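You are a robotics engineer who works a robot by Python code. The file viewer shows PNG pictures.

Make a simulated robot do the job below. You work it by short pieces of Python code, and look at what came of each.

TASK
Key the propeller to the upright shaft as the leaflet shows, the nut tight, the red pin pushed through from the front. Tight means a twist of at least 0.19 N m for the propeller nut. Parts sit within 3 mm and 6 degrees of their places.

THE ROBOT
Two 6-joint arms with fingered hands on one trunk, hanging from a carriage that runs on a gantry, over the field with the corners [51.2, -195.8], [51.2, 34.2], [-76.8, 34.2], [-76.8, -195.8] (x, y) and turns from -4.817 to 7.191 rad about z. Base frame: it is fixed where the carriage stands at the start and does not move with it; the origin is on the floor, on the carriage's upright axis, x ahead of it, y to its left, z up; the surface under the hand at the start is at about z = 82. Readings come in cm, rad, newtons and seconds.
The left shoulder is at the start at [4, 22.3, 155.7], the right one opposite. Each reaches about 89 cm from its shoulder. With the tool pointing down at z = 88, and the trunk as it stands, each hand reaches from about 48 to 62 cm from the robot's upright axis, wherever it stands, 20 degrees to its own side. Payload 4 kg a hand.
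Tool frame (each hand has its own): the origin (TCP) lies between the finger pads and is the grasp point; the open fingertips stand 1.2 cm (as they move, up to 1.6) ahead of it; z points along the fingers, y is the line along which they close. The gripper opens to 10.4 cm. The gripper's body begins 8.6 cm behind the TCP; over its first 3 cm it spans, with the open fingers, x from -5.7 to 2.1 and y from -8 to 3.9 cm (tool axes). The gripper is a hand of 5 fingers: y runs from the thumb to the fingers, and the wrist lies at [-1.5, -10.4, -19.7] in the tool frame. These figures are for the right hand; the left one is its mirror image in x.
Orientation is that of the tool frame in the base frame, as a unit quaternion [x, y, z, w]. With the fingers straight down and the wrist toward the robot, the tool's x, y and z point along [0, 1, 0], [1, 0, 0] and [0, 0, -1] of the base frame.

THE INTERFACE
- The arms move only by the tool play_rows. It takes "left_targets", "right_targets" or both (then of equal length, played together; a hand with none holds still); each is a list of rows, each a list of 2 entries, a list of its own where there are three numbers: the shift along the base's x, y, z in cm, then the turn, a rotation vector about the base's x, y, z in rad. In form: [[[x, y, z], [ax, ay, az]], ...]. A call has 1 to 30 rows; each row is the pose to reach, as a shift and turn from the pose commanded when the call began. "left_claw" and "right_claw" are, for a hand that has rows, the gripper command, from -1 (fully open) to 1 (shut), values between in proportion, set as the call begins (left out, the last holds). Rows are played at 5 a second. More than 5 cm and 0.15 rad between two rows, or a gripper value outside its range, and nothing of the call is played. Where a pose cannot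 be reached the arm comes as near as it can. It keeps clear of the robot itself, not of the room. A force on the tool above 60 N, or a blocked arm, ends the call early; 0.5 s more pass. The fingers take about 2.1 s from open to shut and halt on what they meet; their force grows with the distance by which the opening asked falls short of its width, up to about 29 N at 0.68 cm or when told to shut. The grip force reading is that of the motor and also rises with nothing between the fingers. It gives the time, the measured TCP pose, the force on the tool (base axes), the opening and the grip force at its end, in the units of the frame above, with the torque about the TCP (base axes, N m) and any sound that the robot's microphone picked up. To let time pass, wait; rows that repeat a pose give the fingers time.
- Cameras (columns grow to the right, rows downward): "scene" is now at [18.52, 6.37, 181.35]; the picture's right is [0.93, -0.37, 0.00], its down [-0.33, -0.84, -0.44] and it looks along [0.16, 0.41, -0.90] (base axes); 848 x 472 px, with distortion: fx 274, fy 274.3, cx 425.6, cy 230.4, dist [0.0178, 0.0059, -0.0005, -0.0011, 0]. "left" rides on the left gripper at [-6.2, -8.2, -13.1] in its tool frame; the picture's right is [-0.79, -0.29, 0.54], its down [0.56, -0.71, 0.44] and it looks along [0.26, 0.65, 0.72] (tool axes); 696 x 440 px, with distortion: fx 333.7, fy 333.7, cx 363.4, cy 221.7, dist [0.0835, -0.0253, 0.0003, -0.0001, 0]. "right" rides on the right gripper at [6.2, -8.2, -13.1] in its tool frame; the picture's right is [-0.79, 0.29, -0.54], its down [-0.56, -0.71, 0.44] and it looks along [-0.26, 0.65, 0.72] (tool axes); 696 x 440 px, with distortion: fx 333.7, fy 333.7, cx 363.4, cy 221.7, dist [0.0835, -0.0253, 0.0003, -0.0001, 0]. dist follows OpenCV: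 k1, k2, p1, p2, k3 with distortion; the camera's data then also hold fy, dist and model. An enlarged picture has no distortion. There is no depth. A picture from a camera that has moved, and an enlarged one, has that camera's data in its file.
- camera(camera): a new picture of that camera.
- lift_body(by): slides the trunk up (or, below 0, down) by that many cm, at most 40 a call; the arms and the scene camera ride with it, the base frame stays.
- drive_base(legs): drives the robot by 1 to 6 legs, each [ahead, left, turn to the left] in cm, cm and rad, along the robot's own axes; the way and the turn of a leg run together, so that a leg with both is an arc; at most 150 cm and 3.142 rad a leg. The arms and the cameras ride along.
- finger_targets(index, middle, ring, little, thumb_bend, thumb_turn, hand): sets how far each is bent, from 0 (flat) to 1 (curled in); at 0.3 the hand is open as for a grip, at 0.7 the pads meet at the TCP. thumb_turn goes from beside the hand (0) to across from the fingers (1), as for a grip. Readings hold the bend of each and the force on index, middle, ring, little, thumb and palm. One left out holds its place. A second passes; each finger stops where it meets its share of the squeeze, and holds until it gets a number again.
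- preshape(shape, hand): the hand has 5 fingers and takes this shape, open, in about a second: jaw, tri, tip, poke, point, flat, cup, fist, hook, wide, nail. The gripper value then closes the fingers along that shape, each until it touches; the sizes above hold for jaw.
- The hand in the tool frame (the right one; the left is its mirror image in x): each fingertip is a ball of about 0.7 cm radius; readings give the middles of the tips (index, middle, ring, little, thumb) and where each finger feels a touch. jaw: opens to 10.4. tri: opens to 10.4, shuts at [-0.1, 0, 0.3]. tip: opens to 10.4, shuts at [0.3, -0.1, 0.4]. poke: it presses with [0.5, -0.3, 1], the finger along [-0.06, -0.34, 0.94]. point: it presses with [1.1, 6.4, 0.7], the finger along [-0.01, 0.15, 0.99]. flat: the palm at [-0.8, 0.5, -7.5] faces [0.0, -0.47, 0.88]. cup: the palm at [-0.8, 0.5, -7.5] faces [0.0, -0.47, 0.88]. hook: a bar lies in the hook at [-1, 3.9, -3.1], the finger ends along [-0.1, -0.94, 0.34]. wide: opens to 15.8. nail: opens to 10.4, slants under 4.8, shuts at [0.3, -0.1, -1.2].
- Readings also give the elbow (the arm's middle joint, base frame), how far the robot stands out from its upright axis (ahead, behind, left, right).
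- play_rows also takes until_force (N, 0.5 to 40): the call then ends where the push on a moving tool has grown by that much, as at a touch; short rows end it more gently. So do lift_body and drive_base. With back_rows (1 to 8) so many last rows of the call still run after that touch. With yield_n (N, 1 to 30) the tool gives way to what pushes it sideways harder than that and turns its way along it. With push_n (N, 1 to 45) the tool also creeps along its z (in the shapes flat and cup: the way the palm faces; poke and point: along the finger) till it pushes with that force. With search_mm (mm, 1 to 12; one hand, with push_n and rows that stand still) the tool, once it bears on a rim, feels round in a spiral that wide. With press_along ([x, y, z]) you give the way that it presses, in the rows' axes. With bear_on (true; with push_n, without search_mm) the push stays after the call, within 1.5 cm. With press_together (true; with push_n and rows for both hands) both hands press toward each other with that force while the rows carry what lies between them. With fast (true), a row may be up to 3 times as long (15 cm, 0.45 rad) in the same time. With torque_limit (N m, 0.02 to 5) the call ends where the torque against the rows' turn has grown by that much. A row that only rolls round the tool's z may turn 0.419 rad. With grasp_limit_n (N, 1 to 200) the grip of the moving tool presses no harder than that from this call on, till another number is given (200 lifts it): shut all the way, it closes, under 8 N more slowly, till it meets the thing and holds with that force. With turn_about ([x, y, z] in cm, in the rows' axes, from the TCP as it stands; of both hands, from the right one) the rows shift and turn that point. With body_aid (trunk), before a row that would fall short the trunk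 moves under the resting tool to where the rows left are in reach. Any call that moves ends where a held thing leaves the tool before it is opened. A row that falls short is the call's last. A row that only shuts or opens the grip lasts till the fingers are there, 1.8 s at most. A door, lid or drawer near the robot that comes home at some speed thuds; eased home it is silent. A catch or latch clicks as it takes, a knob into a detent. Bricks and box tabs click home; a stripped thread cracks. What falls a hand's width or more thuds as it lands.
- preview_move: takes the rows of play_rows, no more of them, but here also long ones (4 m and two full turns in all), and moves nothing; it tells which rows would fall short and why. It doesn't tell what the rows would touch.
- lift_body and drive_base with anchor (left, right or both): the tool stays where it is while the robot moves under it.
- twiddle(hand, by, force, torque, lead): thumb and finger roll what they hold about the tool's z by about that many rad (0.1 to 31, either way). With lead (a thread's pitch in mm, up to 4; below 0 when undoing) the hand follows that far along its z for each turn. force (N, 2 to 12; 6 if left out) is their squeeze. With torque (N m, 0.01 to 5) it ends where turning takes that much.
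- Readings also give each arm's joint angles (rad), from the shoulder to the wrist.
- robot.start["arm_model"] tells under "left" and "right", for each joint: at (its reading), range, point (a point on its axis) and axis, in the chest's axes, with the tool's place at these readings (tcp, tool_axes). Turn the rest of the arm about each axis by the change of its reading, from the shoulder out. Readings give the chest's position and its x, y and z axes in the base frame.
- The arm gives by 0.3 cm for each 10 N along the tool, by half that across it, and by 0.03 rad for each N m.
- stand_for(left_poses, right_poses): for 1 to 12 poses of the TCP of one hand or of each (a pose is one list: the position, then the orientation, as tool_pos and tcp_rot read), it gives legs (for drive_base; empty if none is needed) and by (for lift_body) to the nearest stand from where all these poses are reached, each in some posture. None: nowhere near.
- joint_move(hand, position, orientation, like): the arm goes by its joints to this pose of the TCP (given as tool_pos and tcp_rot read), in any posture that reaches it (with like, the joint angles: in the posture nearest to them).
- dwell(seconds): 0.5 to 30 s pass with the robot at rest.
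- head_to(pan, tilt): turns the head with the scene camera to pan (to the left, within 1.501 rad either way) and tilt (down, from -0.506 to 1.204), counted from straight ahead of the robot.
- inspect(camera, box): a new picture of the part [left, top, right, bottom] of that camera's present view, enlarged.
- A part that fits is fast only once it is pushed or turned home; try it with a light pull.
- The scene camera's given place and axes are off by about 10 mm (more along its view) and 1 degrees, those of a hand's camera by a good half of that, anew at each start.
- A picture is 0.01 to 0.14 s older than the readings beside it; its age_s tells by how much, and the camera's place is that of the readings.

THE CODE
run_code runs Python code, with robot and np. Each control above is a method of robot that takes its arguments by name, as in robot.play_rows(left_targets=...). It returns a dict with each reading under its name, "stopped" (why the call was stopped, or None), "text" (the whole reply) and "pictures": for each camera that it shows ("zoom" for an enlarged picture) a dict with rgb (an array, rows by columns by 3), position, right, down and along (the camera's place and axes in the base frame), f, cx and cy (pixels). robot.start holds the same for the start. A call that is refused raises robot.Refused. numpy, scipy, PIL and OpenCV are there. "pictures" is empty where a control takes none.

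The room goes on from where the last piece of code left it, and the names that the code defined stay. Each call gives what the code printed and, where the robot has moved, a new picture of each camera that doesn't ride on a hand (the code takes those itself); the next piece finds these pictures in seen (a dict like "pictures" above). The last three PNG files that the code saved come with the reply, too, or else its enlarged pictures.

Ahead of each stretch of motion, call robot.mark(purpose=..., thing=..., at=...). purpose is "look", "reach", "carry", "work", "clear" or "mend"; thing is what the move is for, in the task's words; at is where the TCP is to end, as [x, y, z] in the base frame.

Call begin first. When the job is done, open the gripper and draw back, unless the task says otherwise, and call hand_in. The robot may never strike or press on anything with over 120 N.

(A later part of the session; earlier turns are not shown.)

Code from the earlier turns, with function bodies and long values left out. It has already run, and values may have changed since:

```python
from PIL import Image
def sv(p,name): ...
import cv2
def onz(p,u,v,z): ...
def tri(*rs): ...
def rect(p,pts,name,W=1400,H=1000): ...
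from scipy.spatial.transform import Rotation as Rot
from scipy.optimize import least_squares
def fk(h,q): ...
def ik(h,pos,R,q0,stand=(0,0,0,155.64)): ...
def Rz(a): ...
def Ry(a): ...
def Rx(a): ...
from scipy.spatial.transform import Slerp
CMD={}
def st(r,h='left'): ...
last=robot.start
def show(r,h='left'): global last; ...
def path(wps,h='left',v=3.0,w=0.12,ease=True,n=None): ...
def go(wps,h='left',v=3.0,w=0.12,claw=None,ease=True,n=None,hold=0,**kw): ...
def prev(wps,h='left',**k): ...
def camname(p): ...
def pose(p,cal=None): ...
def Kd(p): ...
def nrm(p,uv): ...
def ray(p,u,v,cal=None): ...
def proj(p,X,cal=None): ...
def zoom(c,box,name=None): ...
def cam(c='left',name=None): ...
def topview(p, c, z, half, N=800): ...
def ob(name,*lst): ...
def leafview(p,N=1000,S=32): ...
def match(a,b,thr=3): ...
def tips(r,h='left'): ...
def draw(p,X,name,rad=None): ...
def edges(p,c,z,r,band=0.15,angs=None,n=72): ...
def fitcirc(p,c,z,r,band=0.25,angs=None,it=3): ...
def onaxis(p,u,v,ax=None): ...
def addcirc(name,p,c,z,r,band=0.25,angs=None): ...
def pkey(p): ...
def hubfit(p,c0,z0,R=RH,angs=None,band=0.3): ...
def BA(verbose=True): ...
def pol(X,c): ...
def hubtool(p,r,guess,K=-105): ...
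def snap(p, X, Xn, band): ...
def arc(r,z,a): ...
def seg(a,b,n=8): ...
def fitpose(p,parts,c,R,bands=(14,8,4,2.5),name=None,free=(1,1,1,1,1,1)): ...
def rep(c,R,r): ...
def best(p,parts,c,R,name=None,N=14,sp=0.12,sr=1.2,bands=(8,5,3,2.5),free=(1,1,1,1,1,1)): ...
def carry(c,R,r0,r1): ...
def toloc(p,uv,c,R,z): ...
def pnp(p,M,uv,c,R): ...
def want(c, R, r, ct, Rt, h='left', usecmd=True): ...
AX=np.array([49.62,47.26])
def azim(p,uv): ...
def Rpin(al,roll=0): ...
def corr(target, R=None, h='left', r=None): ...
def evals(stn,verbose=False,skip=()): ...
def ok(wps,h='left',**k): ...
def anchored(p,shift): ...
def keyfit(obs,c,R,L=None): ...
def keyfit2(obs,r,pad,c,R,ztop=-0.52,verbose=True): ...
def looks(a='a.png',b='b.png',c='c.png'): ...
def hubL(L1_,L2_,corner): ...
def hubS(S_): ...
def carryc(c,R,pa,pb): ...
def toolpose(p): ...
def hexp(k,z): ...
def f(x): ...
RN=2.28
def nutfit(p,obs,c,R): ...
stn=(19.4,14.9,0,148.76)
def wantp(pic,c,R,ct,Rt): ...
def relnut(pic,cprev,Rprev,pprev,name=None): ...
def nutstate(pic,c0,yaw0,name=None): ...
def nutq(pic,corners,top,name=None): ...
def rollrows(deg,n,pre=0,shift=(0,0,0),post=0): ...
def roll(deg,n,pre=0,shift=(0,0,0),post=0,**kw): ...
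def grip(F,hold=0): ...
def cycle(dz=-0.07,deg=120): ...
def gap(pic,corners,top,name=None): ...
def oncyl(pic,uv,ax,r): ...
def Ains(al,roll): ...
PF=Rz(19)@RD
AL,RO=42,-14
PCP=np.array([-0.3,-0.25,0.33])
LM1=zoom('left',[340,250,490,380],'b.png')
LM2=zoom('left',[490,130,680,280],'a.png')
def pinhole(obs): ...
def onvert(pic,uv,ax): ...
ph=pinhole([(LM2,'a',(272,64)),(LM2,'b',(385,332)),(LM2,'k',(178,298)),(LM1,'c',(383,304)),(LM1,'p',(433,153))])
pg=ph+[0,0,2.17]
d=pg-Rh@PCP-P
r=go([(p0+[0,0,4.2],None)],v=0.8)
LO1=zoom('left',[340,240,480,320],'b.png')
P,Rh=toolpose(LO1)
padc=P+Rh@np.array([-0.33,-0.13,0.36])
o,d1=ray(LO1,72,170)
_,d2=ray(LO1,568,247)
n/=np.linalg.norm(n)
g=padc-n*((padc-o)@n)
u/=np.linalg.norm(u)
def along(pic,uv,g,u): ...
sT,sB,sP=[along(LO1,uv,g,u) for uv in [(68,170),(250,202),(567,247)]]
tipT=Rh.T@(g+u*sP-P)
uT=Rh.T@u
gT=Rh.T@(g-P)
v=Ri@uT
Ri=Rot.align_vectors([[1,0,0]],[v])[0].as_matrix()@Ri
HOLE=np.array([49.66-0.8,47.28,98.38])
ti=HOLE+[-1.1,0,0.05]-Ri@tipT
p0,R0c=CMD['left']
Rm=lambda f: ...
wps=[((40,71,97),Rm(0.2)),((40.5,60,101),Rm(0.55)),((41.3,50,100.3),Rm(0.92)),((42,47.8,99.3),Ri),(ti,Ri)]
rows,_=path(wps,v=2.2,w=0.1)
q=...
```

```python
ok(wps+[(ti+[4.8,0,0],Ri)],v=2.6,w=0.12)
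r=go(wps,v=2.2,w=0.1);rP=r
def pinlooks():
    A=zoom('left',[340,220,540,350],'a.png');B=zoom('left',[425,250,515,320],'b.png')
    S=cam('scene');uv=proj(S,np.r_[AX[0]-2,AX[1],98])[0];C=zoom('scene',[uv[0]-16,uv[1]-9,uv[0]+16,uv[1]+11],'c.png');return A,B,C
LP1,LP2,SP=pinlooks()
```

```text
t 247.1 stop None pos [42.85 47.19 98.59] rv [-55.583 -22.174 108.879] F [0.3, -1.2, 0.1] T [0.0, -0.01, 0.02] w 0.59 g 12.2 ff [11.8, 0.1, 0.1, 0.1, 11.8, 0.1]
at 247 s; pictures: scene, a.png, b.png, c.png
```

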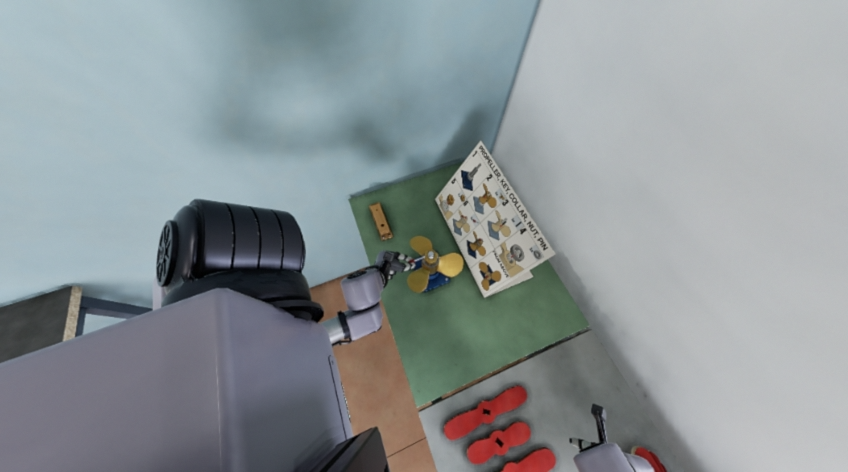

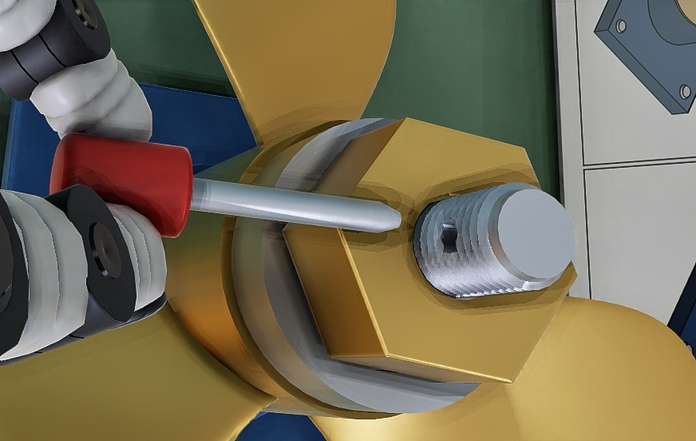

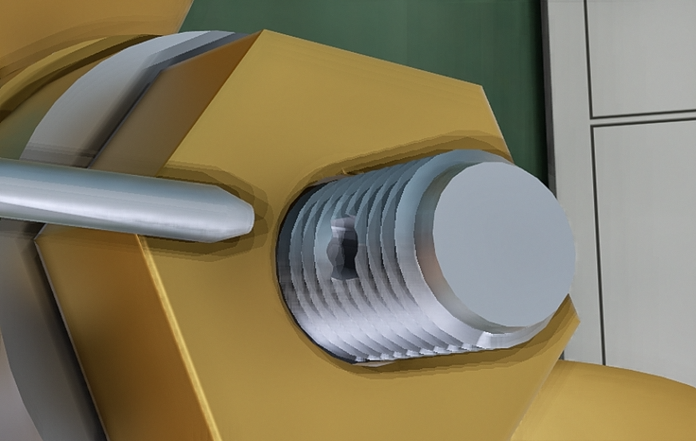

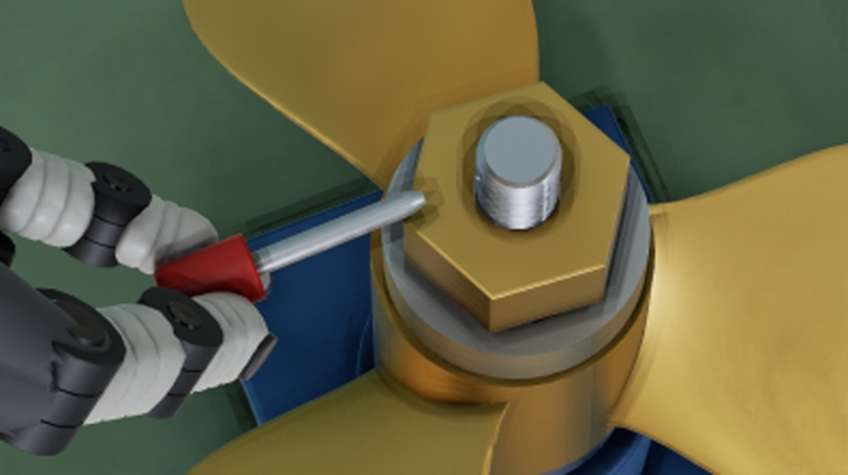

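```python
def hx(az,z=0): a=np.radians(az);return np.array([RN*np.cos(a),RN*np.sin(a),z])
NY=-34.7
def nutanchor(pic,corners,fz,name=None,ks=(0,1,2,3,4,5)):
    az=[NY+30+60*k for k in range(6)]
    def f(x): return np.concatenate([proj(pic,np.r_[x[:2],x[2] if fz is None else fz]+hx(a+x[3]))[0]-uv for a,uv in corners]+[[1e-3*(x[2]-97.4)]])
    s=least_squares(f,[49.6,47.3,97.4,0]);c=np.r_[s.x[:2],s.x[2] if fz is None else fz];print(np.round(s.fun,1),s.x)
    return c,s.x[3]
nL,yL=nutanchor(LP1,[(115.3,(408,117)),(55.3,(524,148)),(-4.7,(576,276)),(-64.7,(512,383)),(-124.7,(386,355))],None)
nS,yS=nutanchor(SP,[(115.3,(430,116)),(55.3,(542,81)),(-4.7,(630,155)),(-64.7,(605,266)),(-124.7,(492,297)),(175.3,(406,221))],97.4)
def topparts(y,skip=()): return [seg(hx(a+y),hx(a+y+60),12) for a in (-4.7,55.3,115.3,175.3,235.3,295.3) if a not in skip]
nL,RnL=best(LP1,topparts(0,(-4.7,115.3))+[seg(hx(115.3),hx(150)*0.87,8)],nL,Rz(yL),'a.png',N=4,sp=0.02,sr=0.3,bands=(3,2.5),free=(0,0,1,1,1,1))
nS,RnS=best(SP,topparts(0),nS,Rz(yS),'b.png',N=4,sp=0.02,sr=0.3,bands=(3,2.5),free=(0,0,1,1,1,0));print(nL,nS,np.degrees(Rot.from_matrix([RnL,RnS]).as_rotvec()))
for pic,n_ in [(LP2,nL),(SP,nS)]:
    print('stud',fitcirc(pic,n_,n_[2]+2.05,0.65,0.14)[0]-n_[:2],fitcirc(pic,n_,n_[2]+2.05,0.65,0.14)[1:])
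SPa=anchored(SP,nL-nS)
print('studtop',tri(ray(LP2,505,244),ray(SPa,521,149))[0]-nL)
print('hole',[oncyl(LP2,(342,248),nL[:2],rr)-nL for rr in (0.7,0.75,0.8)])
X,e=tri(ray(LP2,249,217),ray(SPa,423,198));print('tip',X-nL,e)
X,e=tri(ray(LP1,183,192),ray(SPa,254,265));print('head',X-nL,e)
P,Rh=toolpose(LP1);print('predicted tip',P+Rh@tipT-nL,'head',P+Rh@(gT+uT*sB)-nL)
```

```text
[-0.6  0.4  0.4  0.4  0.8 -0.3 -0.4 -0.4 -0.2 -0.  -0. ] [49.73  47.228 97.155 -0.561]
[-0.2 -2.8  0.4 -0.6  0.7  0.2  1.6 -0.7 -0.   2.4 -2.5  1.3  0. ] [49.668 47.241 97.4    0.201]
score 0.79 med 0.3
score 0.72 med 0.28
[49.659 47.214 97.252] [49.666 47.239 97.4  ] [[ 0.     0.    -0.324]
 [ 0.     0.    -0.271]]
stud [0.037 0.021] (np.float64(0.6580889826255606), 0.0024940397923314817, 72)
stud [-0.013 -0.013] (np.float64(0.7185721970064021), 0.0132956093098055, 64)
studtop [0.045 0.013 2.047]
hole [array([-0.7  ,  0.009,  0.86 ]), array([-0.75 , -0.005,  0.941]), array([-0.8  , -0.019,  1.021])]
tip [-1.928  0.024  1.448] [0.0265346149052503, 0.02653461490525073]
head [-5.329 -0.009  1.353] [0.019830084619318324, 0.01983008461932284]
predicted tip [-1.881  0.     1.416] head [-5.34   0.045  1.393]
at 247 s; pictures: a.png, b.png
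```

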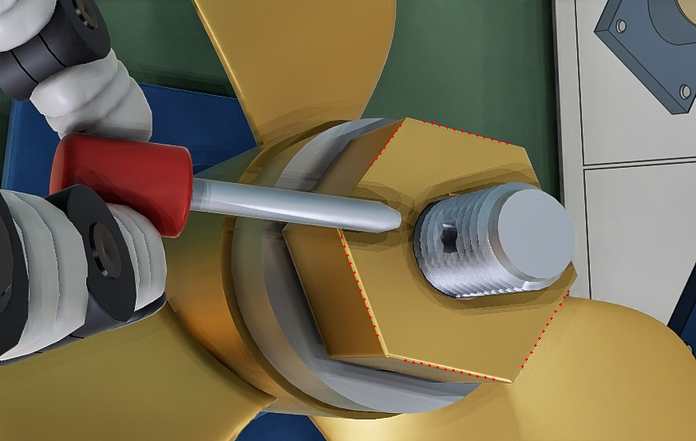

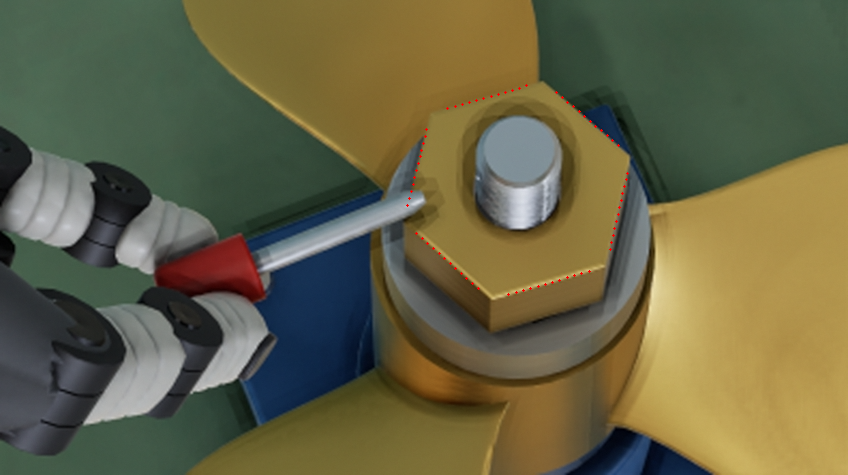

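```python
robot.mark(purpose='work',thing='red pin',at=[47.3,47.2,98.1])
p0,R0c=CMD['left']
R=Ry(0.6)@R0c
r=go([(p0+[0.85,-0.01,-0.41],R)],v=0.25);rQ=r
LQ1,LQ2,SQ=pinlooks()
```

```text
t 248.4 stop None pos [43.61 47.2  98.25] rv [-55.017 -22.385 109.338] F [-0.5, 0.3, 0.6] T [-0.02, -0.03, -0.03] w 0.59 g 12.0 ff [11.8, 0.1, 0.0, 0.1, 11.7, 0.0]
at 248 s; pictures: scene, a.png, b.png, c.png
```

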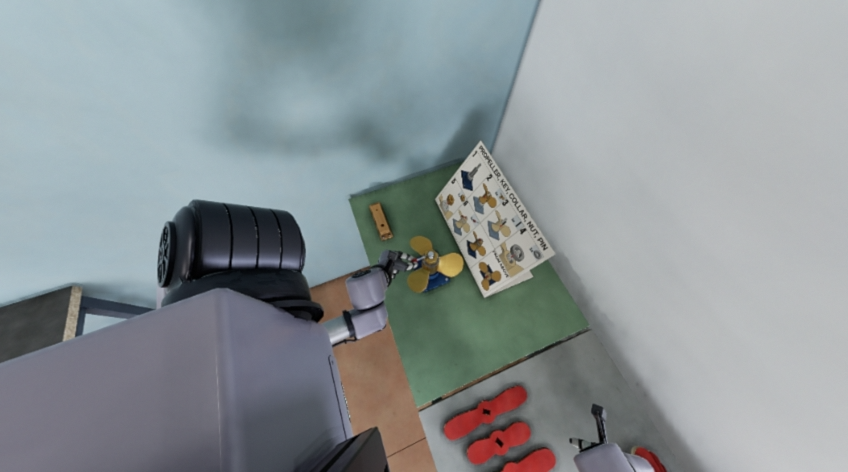

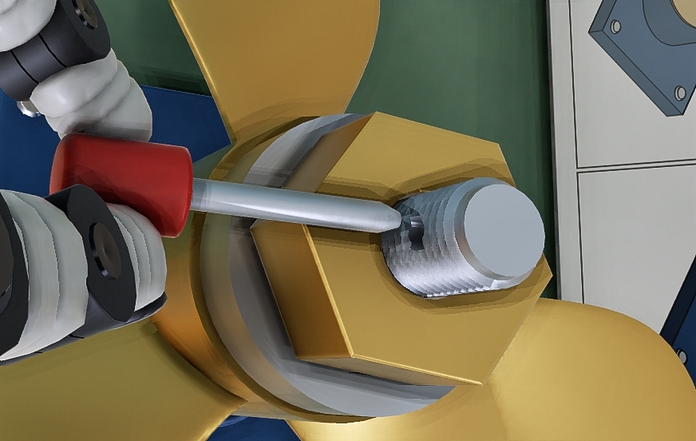

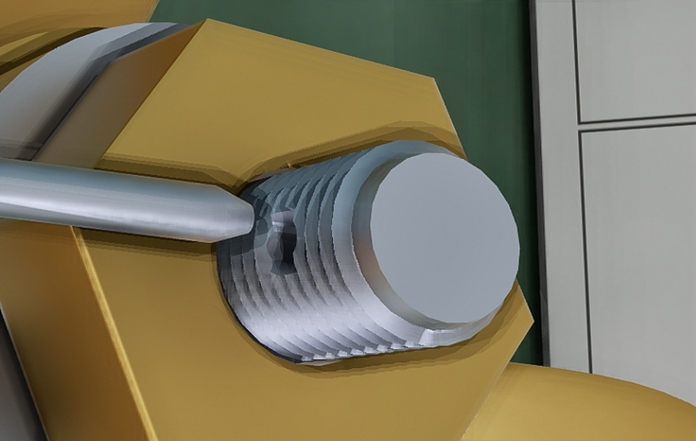

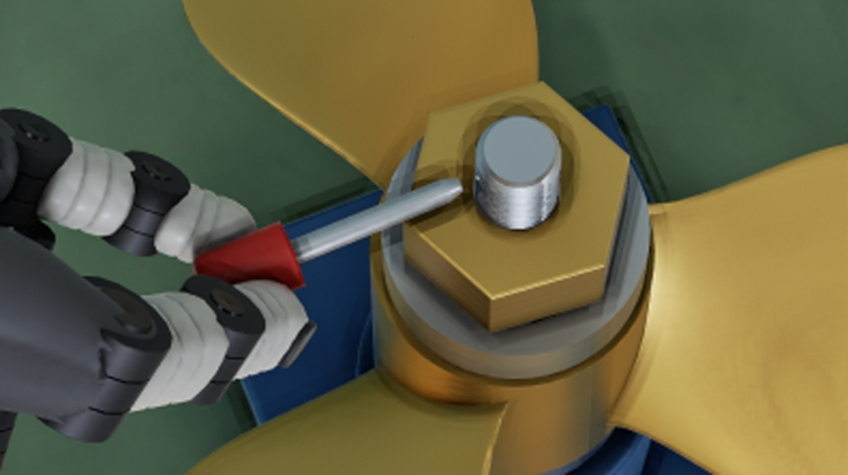

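```python
nL2,yL=nutanchor(LQ1,[(115.3,(377,111)),(55.3,(499,144)),(-4.7,(553,276)),(-64.7,(481,385)),(-124.7,(353,357))],None)
nL2,RnL=best(LQ1,topparts(0,(-4.7,115.3))+[seg(hx(115.3),hx(150)*0.87,8)],nL2,Rz(yL),N=4,sp=0.02,sr=0.3,bands=(3,2.5),free=(0,0,1,1,1,1));print(nL2)
nS2,_=best(SQ,topparts(0),nS,RnS,N=4,sp=0.03,sr=0.3,bands=(5,3,2.5),free=(0,0,1,1,1,0))
SQa=anchored(SQ,nL2-nS2)
print('stud',fitcirc(LQ2,nL2,nL2[2]+2.05,0.65,0.14)[0]-nL2[:2],tri(ray(LQ2,445,238),ray(SQa,521,149))[0]-nL2)
print('hole',[oncyl(LQ2,(282,243),nL2[:2],rr)-nL2 for rr in (0.7,0.75,0.8)])
X,e=tri(ray(LQ2,249,217),ray(SQa,459,186));print('tip',X-nL2,e)
X,e=tri(ray(LQ1,183,192),ray(SQa,293,254));print('head',X-nL2,e)
P,Rh=toolpose(LQ1);print('predicted tip',P+Rh@tipT-nL2,'head',P+Rh@(gT+uT*sB)-nL2)
for z in (0.9,1.0,1.1,1.2): print(z,onz(LQ2,249,217,nL2[2]+z)-nL2,onz(SQa,459,186,nL2[2]+z)-nL2)
Image.fromarray(np.hstack([topview(LQ2,nL2+[-1,0,0],nL2[2]+1,1.5,700),topview(SQa,nL2+[-1,0,0],nL2[2]+1,1.5,700)])).save('a.png')
```

```text
[ 0.1  0.7 -0.1  0.2 -0.6 -0.4  2.   0.5 -1.5 -0.9 -0. ] [49.714 47.22  97.171 -0.51 ]
score 0.85 med 0.27
[49.652 47.212 97.251]
score 0.71 med 0.33
stud [0.037 0.021] [0.055 0.015 2.02 ]
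hole [array([-0.7  ,  0.003,  0.864]), array([-0.75 , -0.013,  0.952]), array([-0.799, -0.029,  1.039])]
tip [-1.159  0.101  1.124] [0.02614557806306212, 0.026145578063040346]
head [-4.529  0.053  0.979] [0.028463488748143997, 0.028463488748127055]
predicted tip [-1.087  0.087  1.042] head [-4.546  0.107  1.056]
0.9 [-1.023  0.17   0.9  ] [-1.137  0.152  0.9  ]
1.0 [-1.078  0.15   1.   ] [-1.152  0.118  1.   ]
1.1 [-1.133  0.131  1.1  ] [-1.166  0.083  1.1  ]
1.2 [-1.188  0.111  1.2  ] [-1.18   0.049  1.2  ]
at 248 s; pictures: a.png
```

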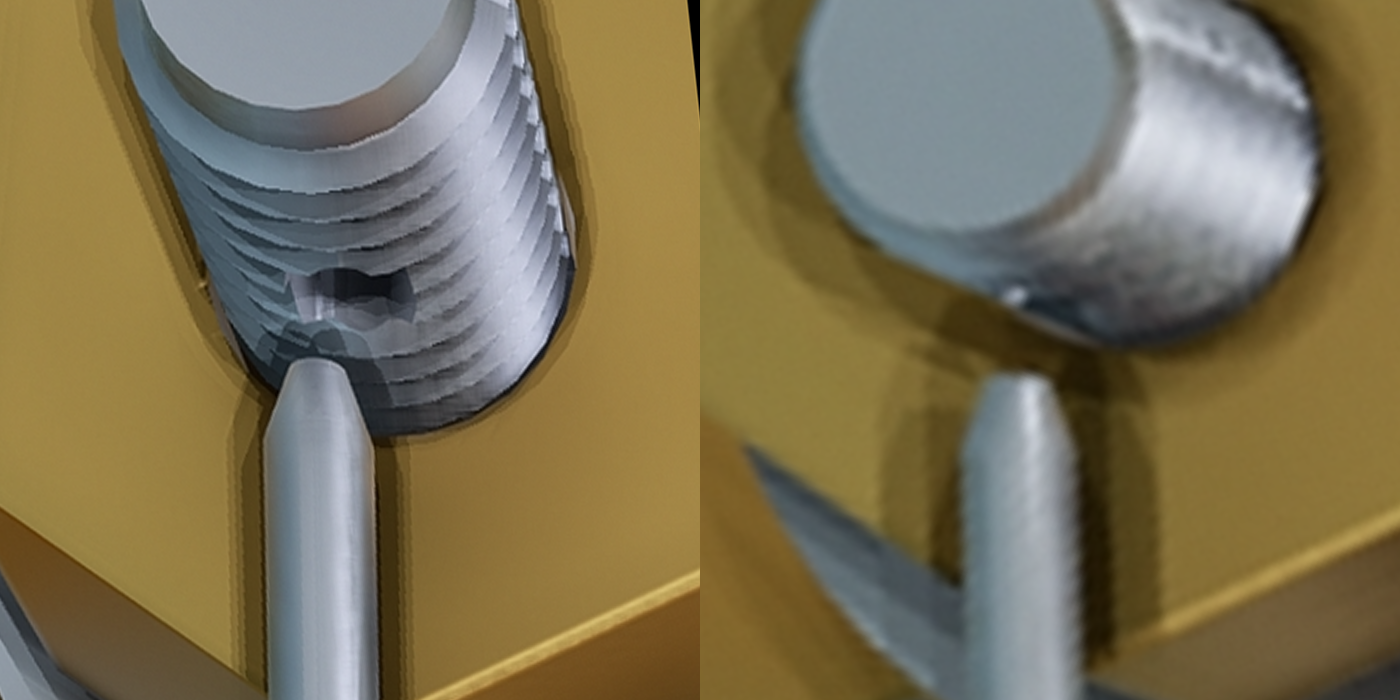

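```python
p0,R0c=CMD['left']
r=go([(p0+[0.05,-0.125,-0.05],None),(p0+[1.5,-0.125,-0.05],None)],v=0.12,ease=False,until_force=3);rR=r
print(r['left_touch'])
LR1,LR2,SR=pinlooks()
```

```text
t 251.6 stop None pos [45.3  47.05 98.44] rv [-55.017 -22.385 109.338] F [0.0, 1.3, -0.3] T [-0.01, 0.01, -0.04] w 0.59 g 12.2 ff [12.3, 0.0, 0.1, 0.0, 12.1, 0.0]
[[-0.55, 0.65, 0.31], None, None, None, [-0.08, -0.51, 0.34]]
at 252 s; pictures: scene, a.png, b.png, c.png
```

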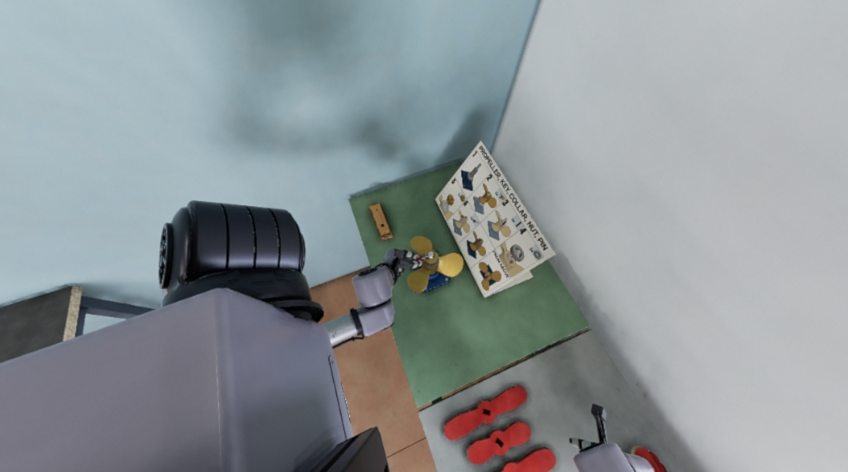

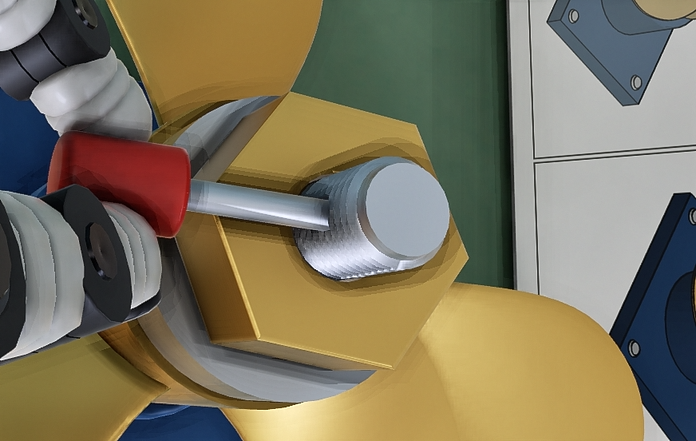

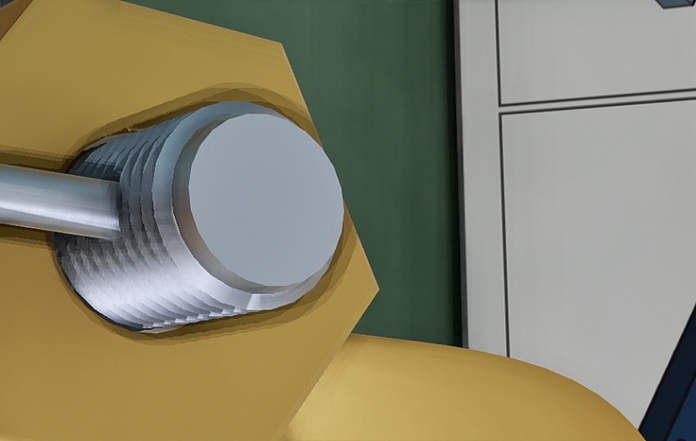

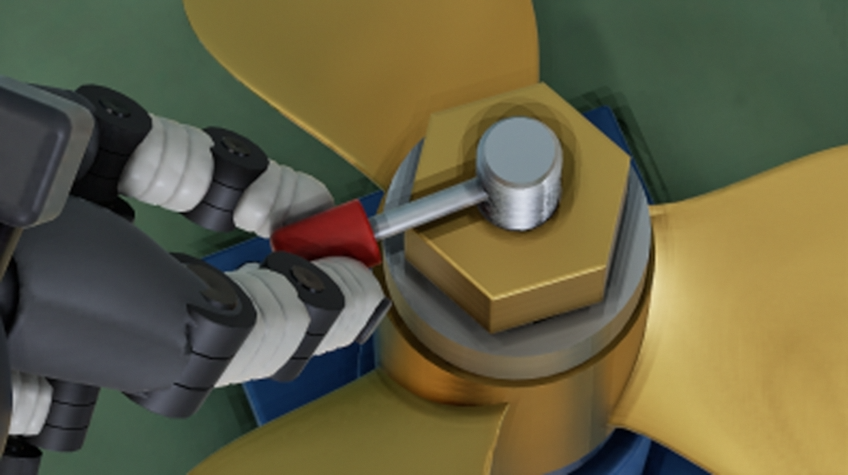

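```python
p0,R0c=CMD['left']
r=go([(p0+[2.5,0.02,0.0],None)],v=0.14,ease=False,until_force=6);rS=r
print(r['left_touch'],CMD['left'][0]-p0)
LS1=zoom('left',[330,220,510,340],'a.png')
S=cam('scene');uv=proj(S,np.r_[AX[0]-1,AX[1],98])[0];SS=zoom('scene',[uv[0]-14,uv[1]-9,uv[0]+14,uv[1]+11],'c.png')
```

```text
t 255.5 stop stopped in row 17 (left hand): the force on the tool changed by as much as was asked; the commanded pose now lies on the row's line, as far along as the tool got pos [46.97 47.2  98.19] rv [-54.777 -22.567 109.355] F [-3.4, 0.8, 0.7] T [0.0, 0.0, 0.04] w 0.64 g 12.2 ff [15.0, 0.0, 0.0, 0.1, 12.9, 0.1]
[[-0.6, 0.67, 0.51], None, None, None, [-0.08, -0.77, 0.26]] [1.802 0.261 0.288]
at 255 s; pictures: scene, a.png, c.png
```

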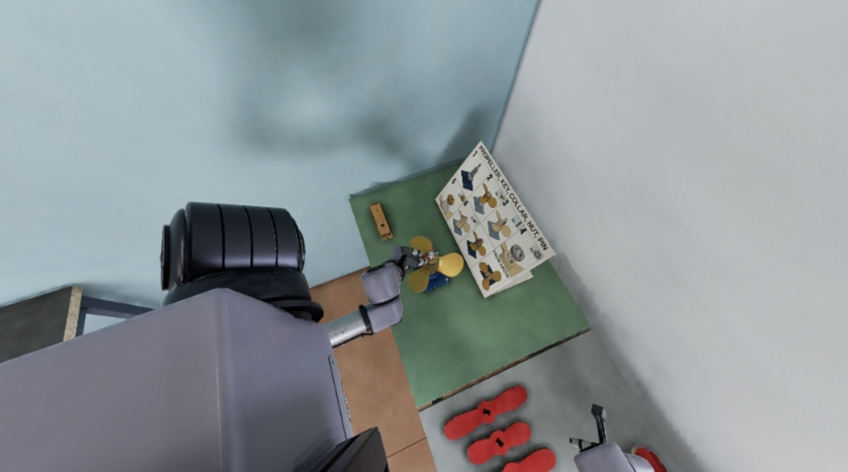

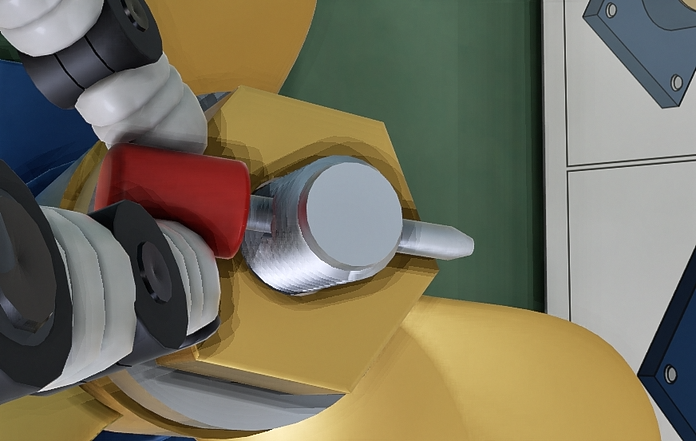

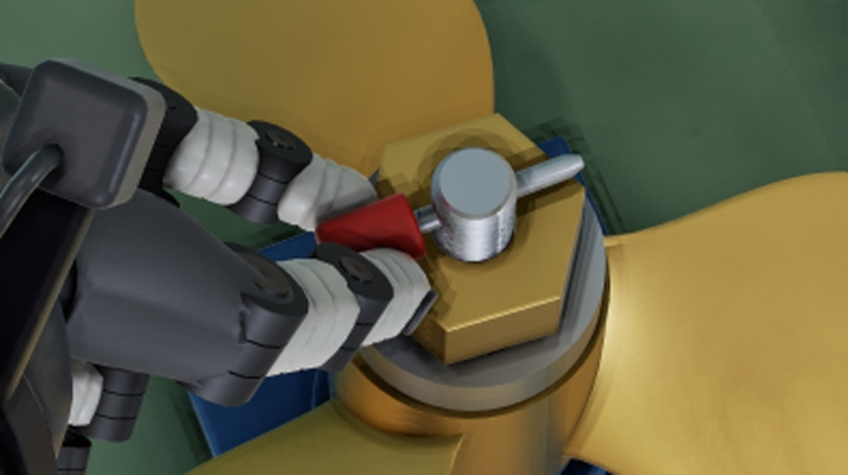

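```python
nL3,yL=nutanchor(LS1,[(115.3,(240,86)),(55.3,(384,121)),(-4.7,(439,270)),(-64.7,(351,395)),(-124.7,(197,359))],None)
P,Rh=toolpose(LS1);T=P+np.array(rS['left_fingertips'])@Rh.T-nL3;print(T[[0,4]],P+Rh@np.array(rS['left_touch'][0])-nL3)
for t in T[[0,4]]:
    d=max(t[:2]@[np.cos(a),np.sin(a)] for a in np.radians(NY+60*np.arange(6)))-1.975;print('outside',d,'above',t[2],'dist',np.hypot(max(d,0),t[2]))
print('head face',onz(LS1,240,210,nL3[2]+0.97)-nL3,'tip',onz(LS1,470,246,nL3[2]+0.97)-nL3)
```

```text
[ 0.9 -0.8 -0.6  1.1  0.5 -0.3  0.1 -1.4 -0.8  1.4 -0. ] [49.663 47.257 97.263 -0.103]
[[-2.193  0.972  0.661]
 [-2.172 -1.105  1.226]] [-2.082  0.744  0.678]
outside 0.3814944128590838 above 0.6606684077402036 dist 0.7629028326259335
outside 0.46122037964400775 above 1.226209184402066 dist 1.310081372476894
head face [-1.163  0.058  0.97 ] tip [2.226 0.036 0.97 ]
at 255 s; pictures: none, as the robot has not moved
```

```python
p0,R0c=CMD['left'];P,Rh=toolpose(LS1)
rel=(nL3+[-2.2,0.0,0.95])-P;print(rel)
def rolled(a,dx):
    D=Rx(a);return (p0+rel-D@rel+[dx,0,0],D@R0c)
for a in (13,10,7):
    rows,_=path([rolled(a,-0.05),rolled(a,0.6)],v=0.2,w=0.05);print(a,robot.preview_move(left_targets=rows)['text'].split('\n')[0])
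```

```text
[0.456 0.073 0.003]
13 left hand would fall short: row 4, 5, 6, 7, 8, 9, 10, 11 (row 4: the arm would meet the robot's body; short by 0.0 cm and 0.07 rad; another posture of the arm reaches the last pose; with body_aid the robot looks for a place from which the rows are in reach)
10 left hand would fall short: row 4, 5, 6, 7, 8, 9 (row 4: the arm would meet the robot's body; short by 0.1 cm and 0.087 rad; another posture of the arm reaches the last pose; with body_aid the robot looks for a place from which the rows are in reach)
7 left hand would fall short: row 4, 5, 6, 7, 8 (row 4: the arm would meet the robot's body; short by 0.1 cm and 0.07 rad; another posture of the arm reaches the last pose; with body_aid the robot looks for a place from which the rows are in reach)
at 255 s; pictures: scene
```

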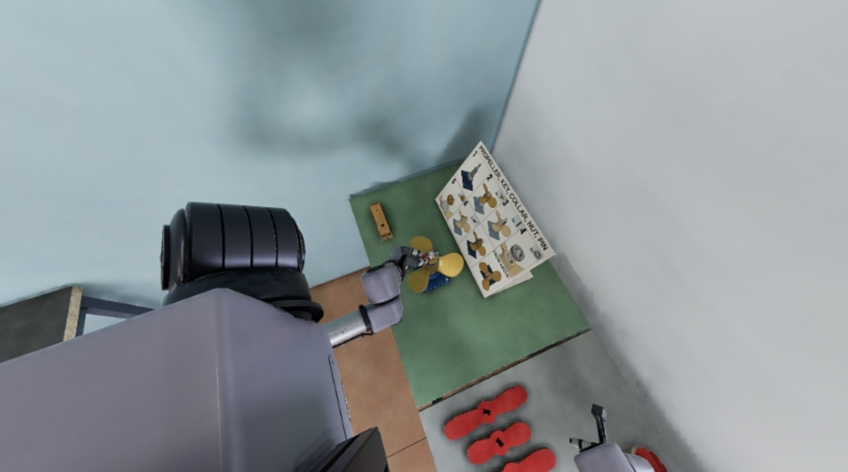

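```python
p0,R0c=CMD['left']
rows=[[[-0.03,0,0.0],[0,0,0]]]*4+[[[-0.3,0,0.03],[0,0,0]],[[-0.6,0,0.06],[0,0,0]]]
r=robot.play_rows(left_targets=rows,left_claw=0.58);CMD['left']=(p0+[-0.6,0,0.06],R0c);show(r)
LT0=zoom('left',[330,220,510,340],'b.png')
r=grip(10,hold=1);print(r['left_touch'])
LT1=zoom('left',[330,220,510,340],'c.png')
r=go([(CMD['left'][0]+[0.75,0,0],None)],v=0.08,ease=False,until_force=5);rT=r;print(r['left_touch'])
LT2=zoom('left',[330,220,510,340],'a.png')
```

```text
t 257.8 stop None pos [46.56 47.08 98.33] rv [-54.862 -22.461 109.226] F [0.1, -0.3, 0.5] T [0.03, 0.01, 0.0] w 2.27 g 0.2 ff [0.0, 0.1, 0.1, 0.0, 0.0, 0.0]
t 259.5 stop None pos [46.55 47.1  98.3 ] rv [-54.862 -22.461 109.226] F [0.2, 1.1, 0.4] T [0.0, 0.0, 0.03] w 1.0 g 10.1 ff [8.8, 0.0, 0.0, 0.1, 8.5, 0.1]
[[-0.47, 0.51, 0.36], None, None, None, [-0.12, -0.7, 0.39]]
t 261.7 stop None pos [46.94 47.21 98.18] rv [-54.777 -22.567 109.355] F [-3.0, 0.6, 1.2] T [-0.03, 0.0, 0.01] w 1.0 g 10.1 ff [9.0, 0.0, 0.0, 0.0, 8.9, 0.0]
[[-0.54, 0.48, 0.29], None, None, None, [-0.1, -0.74, 0.31]]
at 262 s; pictures: scene, b.png, c.png, a.png
```

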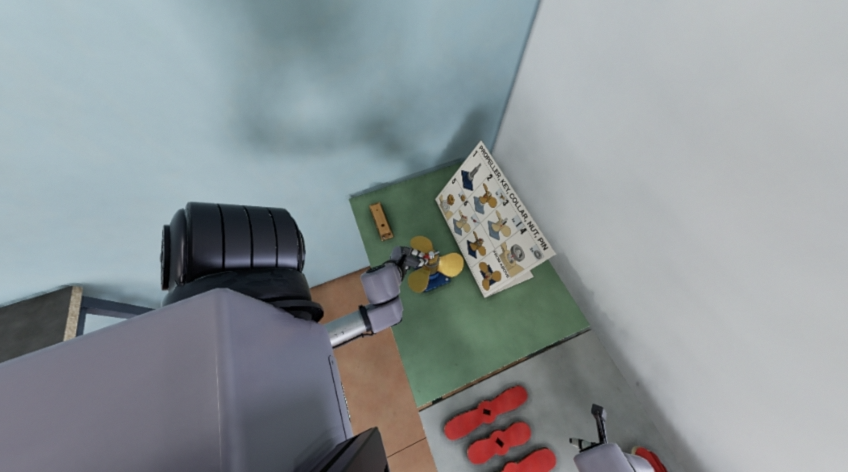

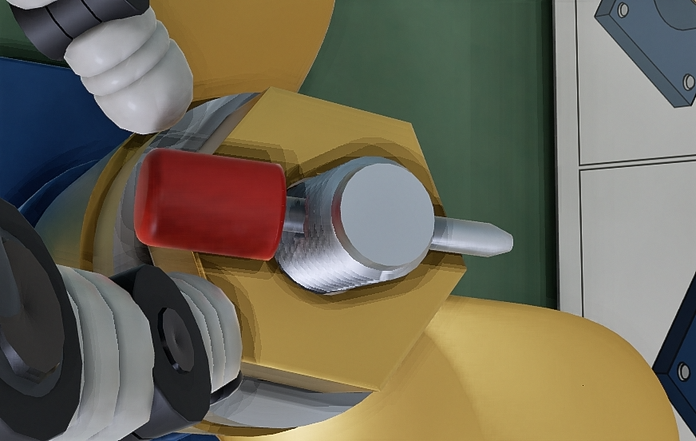

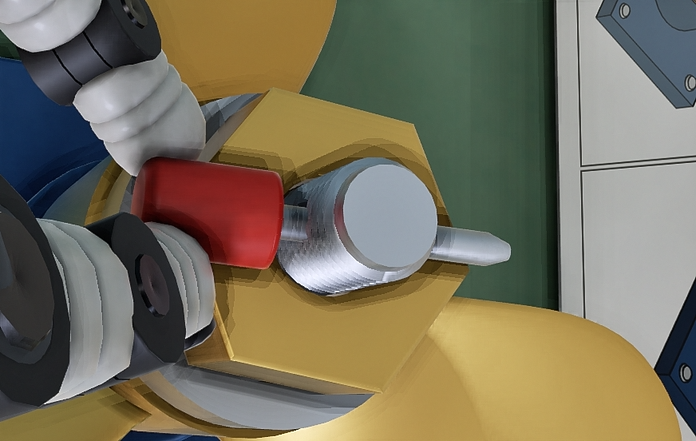

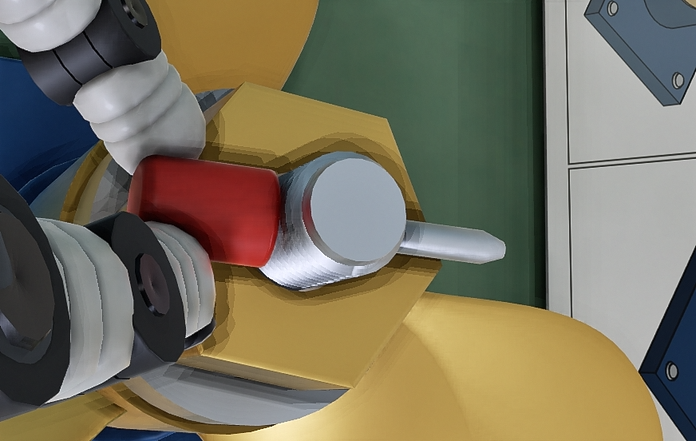

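```python
p0,R0c=CMD['left']
robot.mark(purpose='clear',thing='red pin',at=(p0+[-9,3,7]).tolist())
wps=[(p0+[-3,0.3,1.5],None),(p0+[-9,3,7],None)]
ok(wps,v=2.0)
r=go([(p0+[-0.1,0,0],None)],claw=0.4,n=1,hold=2)
LU0=zoom('left',[330,220,510,340],'a.png')
r=go(wps,v=2.0,claw=-1.0);rU=r
print(r['text'])
S=cam('scene');uv=proj(S,np.r_[AX[0]-0.5,AX[1],98])[0];SU=zoom('scene',[uv[0]-12,uv[1]-8,uv[0]+12,uv[1]+11],'b.png')
LU=cam('left','c.png')
```

```text
t 262.8 stop None pos [47.02 47.1  98.34] rv [-54.933 -22.491 109.467] F [-0.4, 0.1, -0.4] T [-0.01, -0.01, -0.01] w 2.48 g 0.1 ff [0.1, 0.0, 0.1, 0.0, 0.0, 0.0]
t 264.9 stop None pos [ 38.18  50.   105.12] rv [-54.933 -22.491 109.467] F [0.2, -0.2, -0.8] T [-0.01, 0.05, 0.0] w 9.62 g 0.1 ff [0.0, 0.1, 0.0, 0.0, 0.0, 0.0]
time: 264.9
left_tool_pos: [38.18, 50.0, 105.12]
left_tcp_rot: [-0.221, 0.879, -0.163, 0.389]
left_contact_force: [0.2, -0.2, -0.8]
left_ft_torque: [-0.01, 0.05, 0.0]
left_gripper_width: 9.62
left_grasp_force: 0.1
left_shape: tip
left_bend: [0.32, 0.93, 0.95, 0.96, 0.35, 0.97]
left_finger forces: [0.0, 0.1, 0.0, 0.0, 0.0, 0.0]
left_fingertips: [[-1.07, 5.46, 0.4], [1.07, -0.36, -4.72], [2.64, -0.74, -5.57], [4.25, -0.93, -6.14], [0.03, -5.85, 0.12]]
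left_joint angles: [-1.049, 0.005, 0.0, 2.368, -0.567, -0.89, 2.559]
left_elbow: [-5.0, 37.22, 128.81]
right_tool_pos: [66.31, -8.98, 101.1]
right_tcp_rot: [0.906, 0.423, -0.002, 0.0]
right_contact_force: [-0.2, 0.0, 0.5]
right_ft_torque: [0.0, -0.02, -0.04]
right_gripper_width: 10.37
right_grasp_force: 0.0
right_shape: jaw
right_bend: [0.3, 0.3, 0.3, 0.3, 0.3, 0.98]
right_finger forces: [0.0, 0.0, 0.0, 0.1, 0.1, 0.0]
right_fingertips: [[1.09, 5.86, 0.44], [-1.05, 5.93, 0.36], [-3.15, 5.87, 0.01], [-5.49, 5.48, -1.83], [0.0, -5.86, 0.21]]
right_joint angles: [0.012, 0.073, 0.0, 1.939, 2.803, 1.452, -2.473]
right_elbow: [26.89, -9.81, 114.61]
left joints allow a turn about the tool's z of: [0.524, -0.349]
trunk travel left (down, up): [-66.1, 13.9]
robot x, y, heading: [19.42, 14.84, -0.001]
stands out: [53.2, 30.7, 41.1, 32.8]
chest position: [19.45, 15.07, 148.84]
chest axes: [[1.0, -0.0001, 0.0001], [0.0001, 1.0, -0.0001], [-0.0001, 0.0001, 1.0]]
head pan, tilt: [1.194, 1.117]
at 267 s; pictures: scene, a.png, b.png, c.png
```

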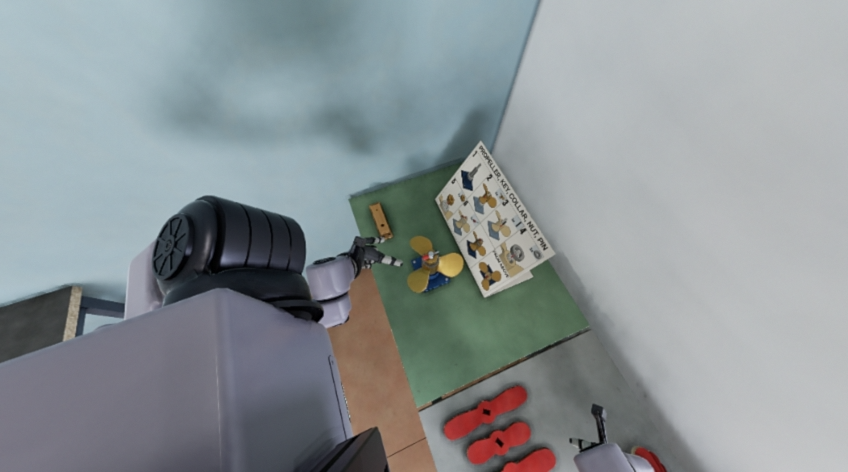

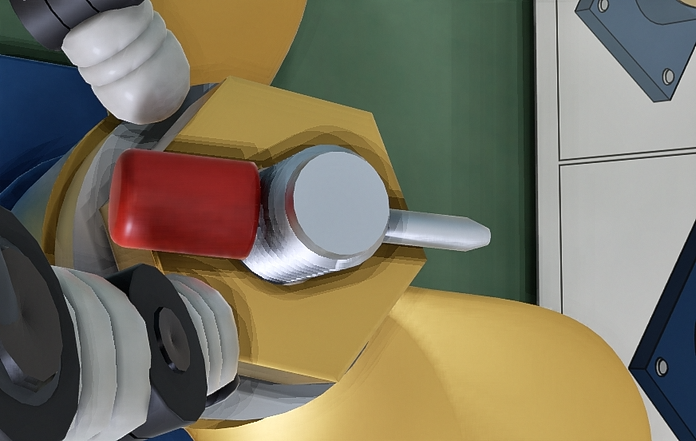

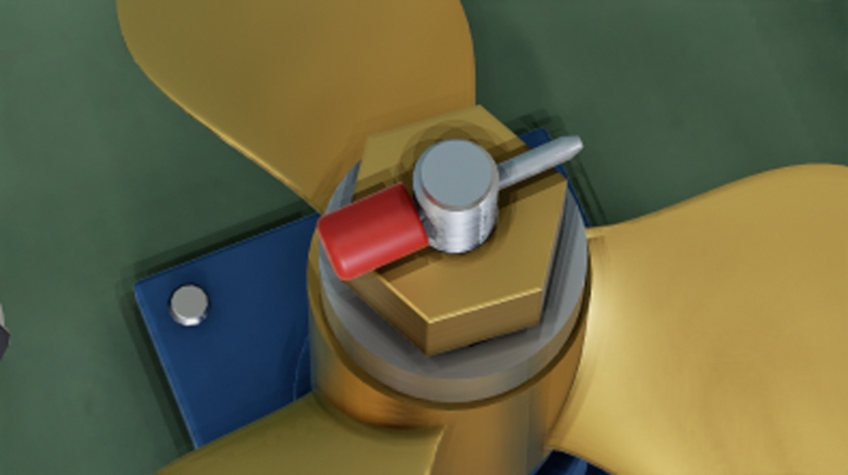

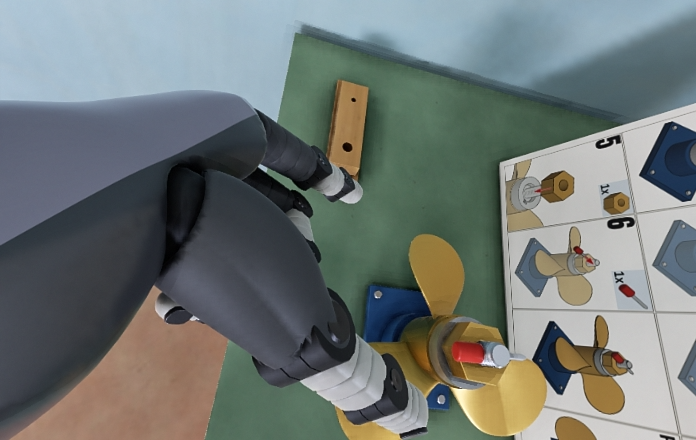

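```python
def studc(pic,uv,z): 
    c=onz(pic,*uv,z);return np.r_[fitcirc(pic,c,z,0.66,0.12)[0],z]
for nm,pic,top,face,tip in [('pushed',LT2,(358,208),(268,217),(502,249)),('released',LU0,(340,202),(251,208),(487,236)),('scene',SU,(457,171),(416,215),(580,144))]:
    c=studc(pic,top,99.35 if pic['cam']=='left' else 99.45);z=c[2]-1.07
    print(nm,'head face',onz(pic,*face,z)-c,'tip',onz(pic,*tip,z)-c)
Sf=zoom('scene',[400,228,470,298])
LV=zoom('left',[440,310,540,390],'b.png')
im=np.hstack([topview(Sf,AX,91,12,700),cv2.resize(np.array(Image.fromarray(zoom('scene',[476,255,512,297])['rgb'])),(1250,700))])
Image.fromarray(im[:,:1700]).save('a.png')
```

```text
pushed head face [-0.83  -0.075 -1.07 ] tip [ 2.654 -0.033 -1.07 ]
released head face [-0.836 -0.044 -1.07 ] tip [ 2.661  0.06  -1.07 ]
scene head face [-0.89  -0.084 -1.07 ] tip [ 2.543  0.083 -1.07 ]
at 270 s; pictures: b.png, a.png
```

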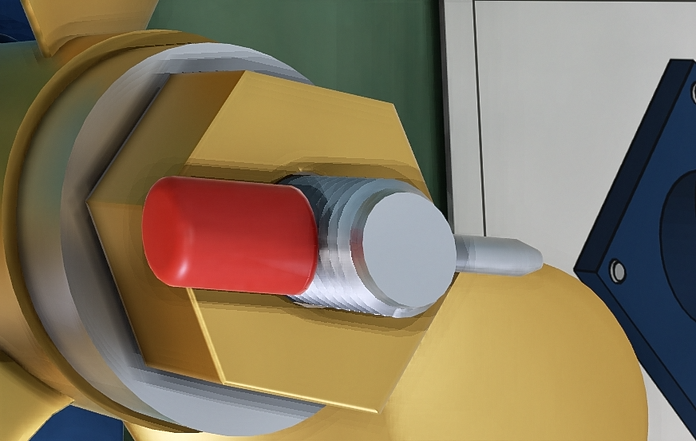

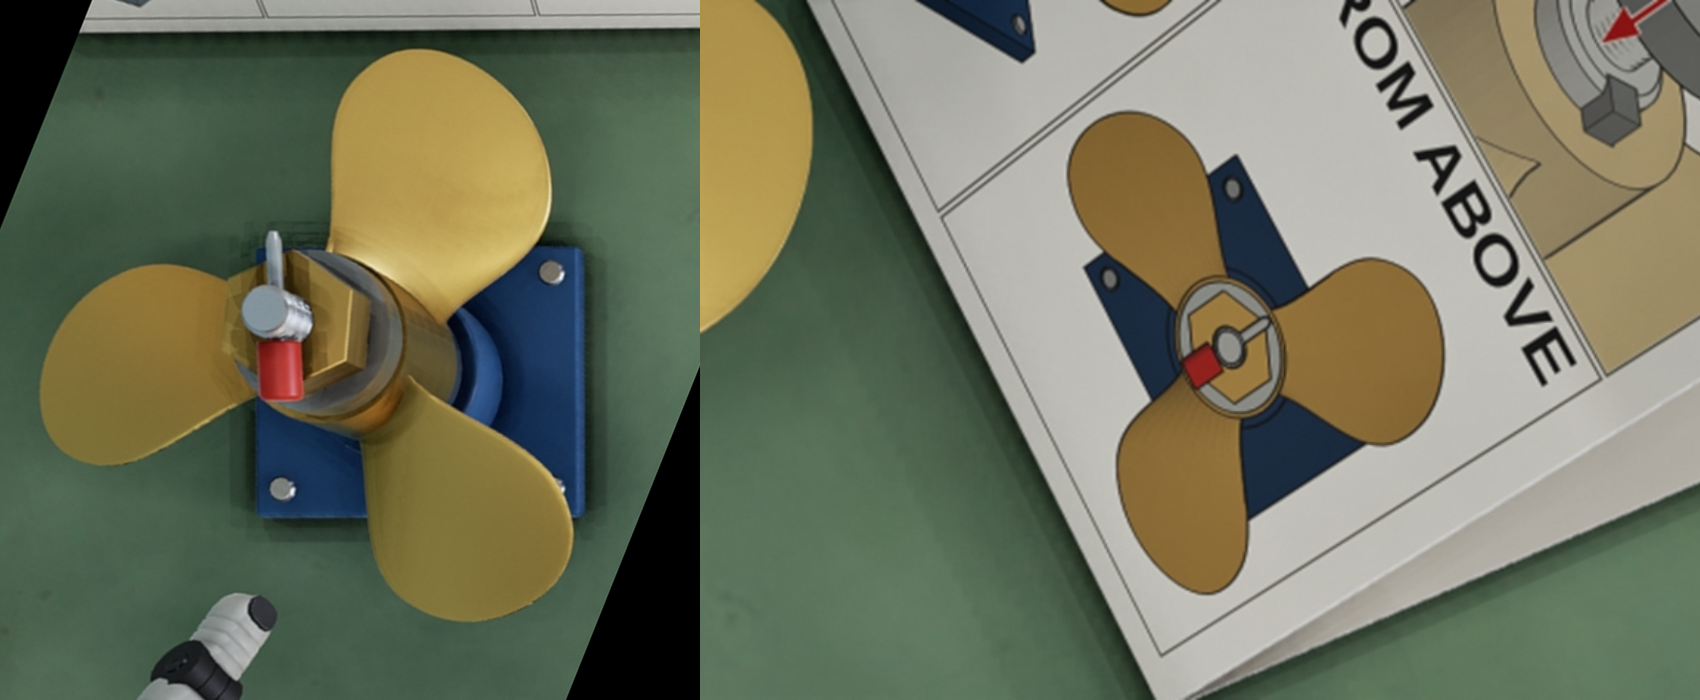

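Request:
hand_in()

```text
Handed in.
```

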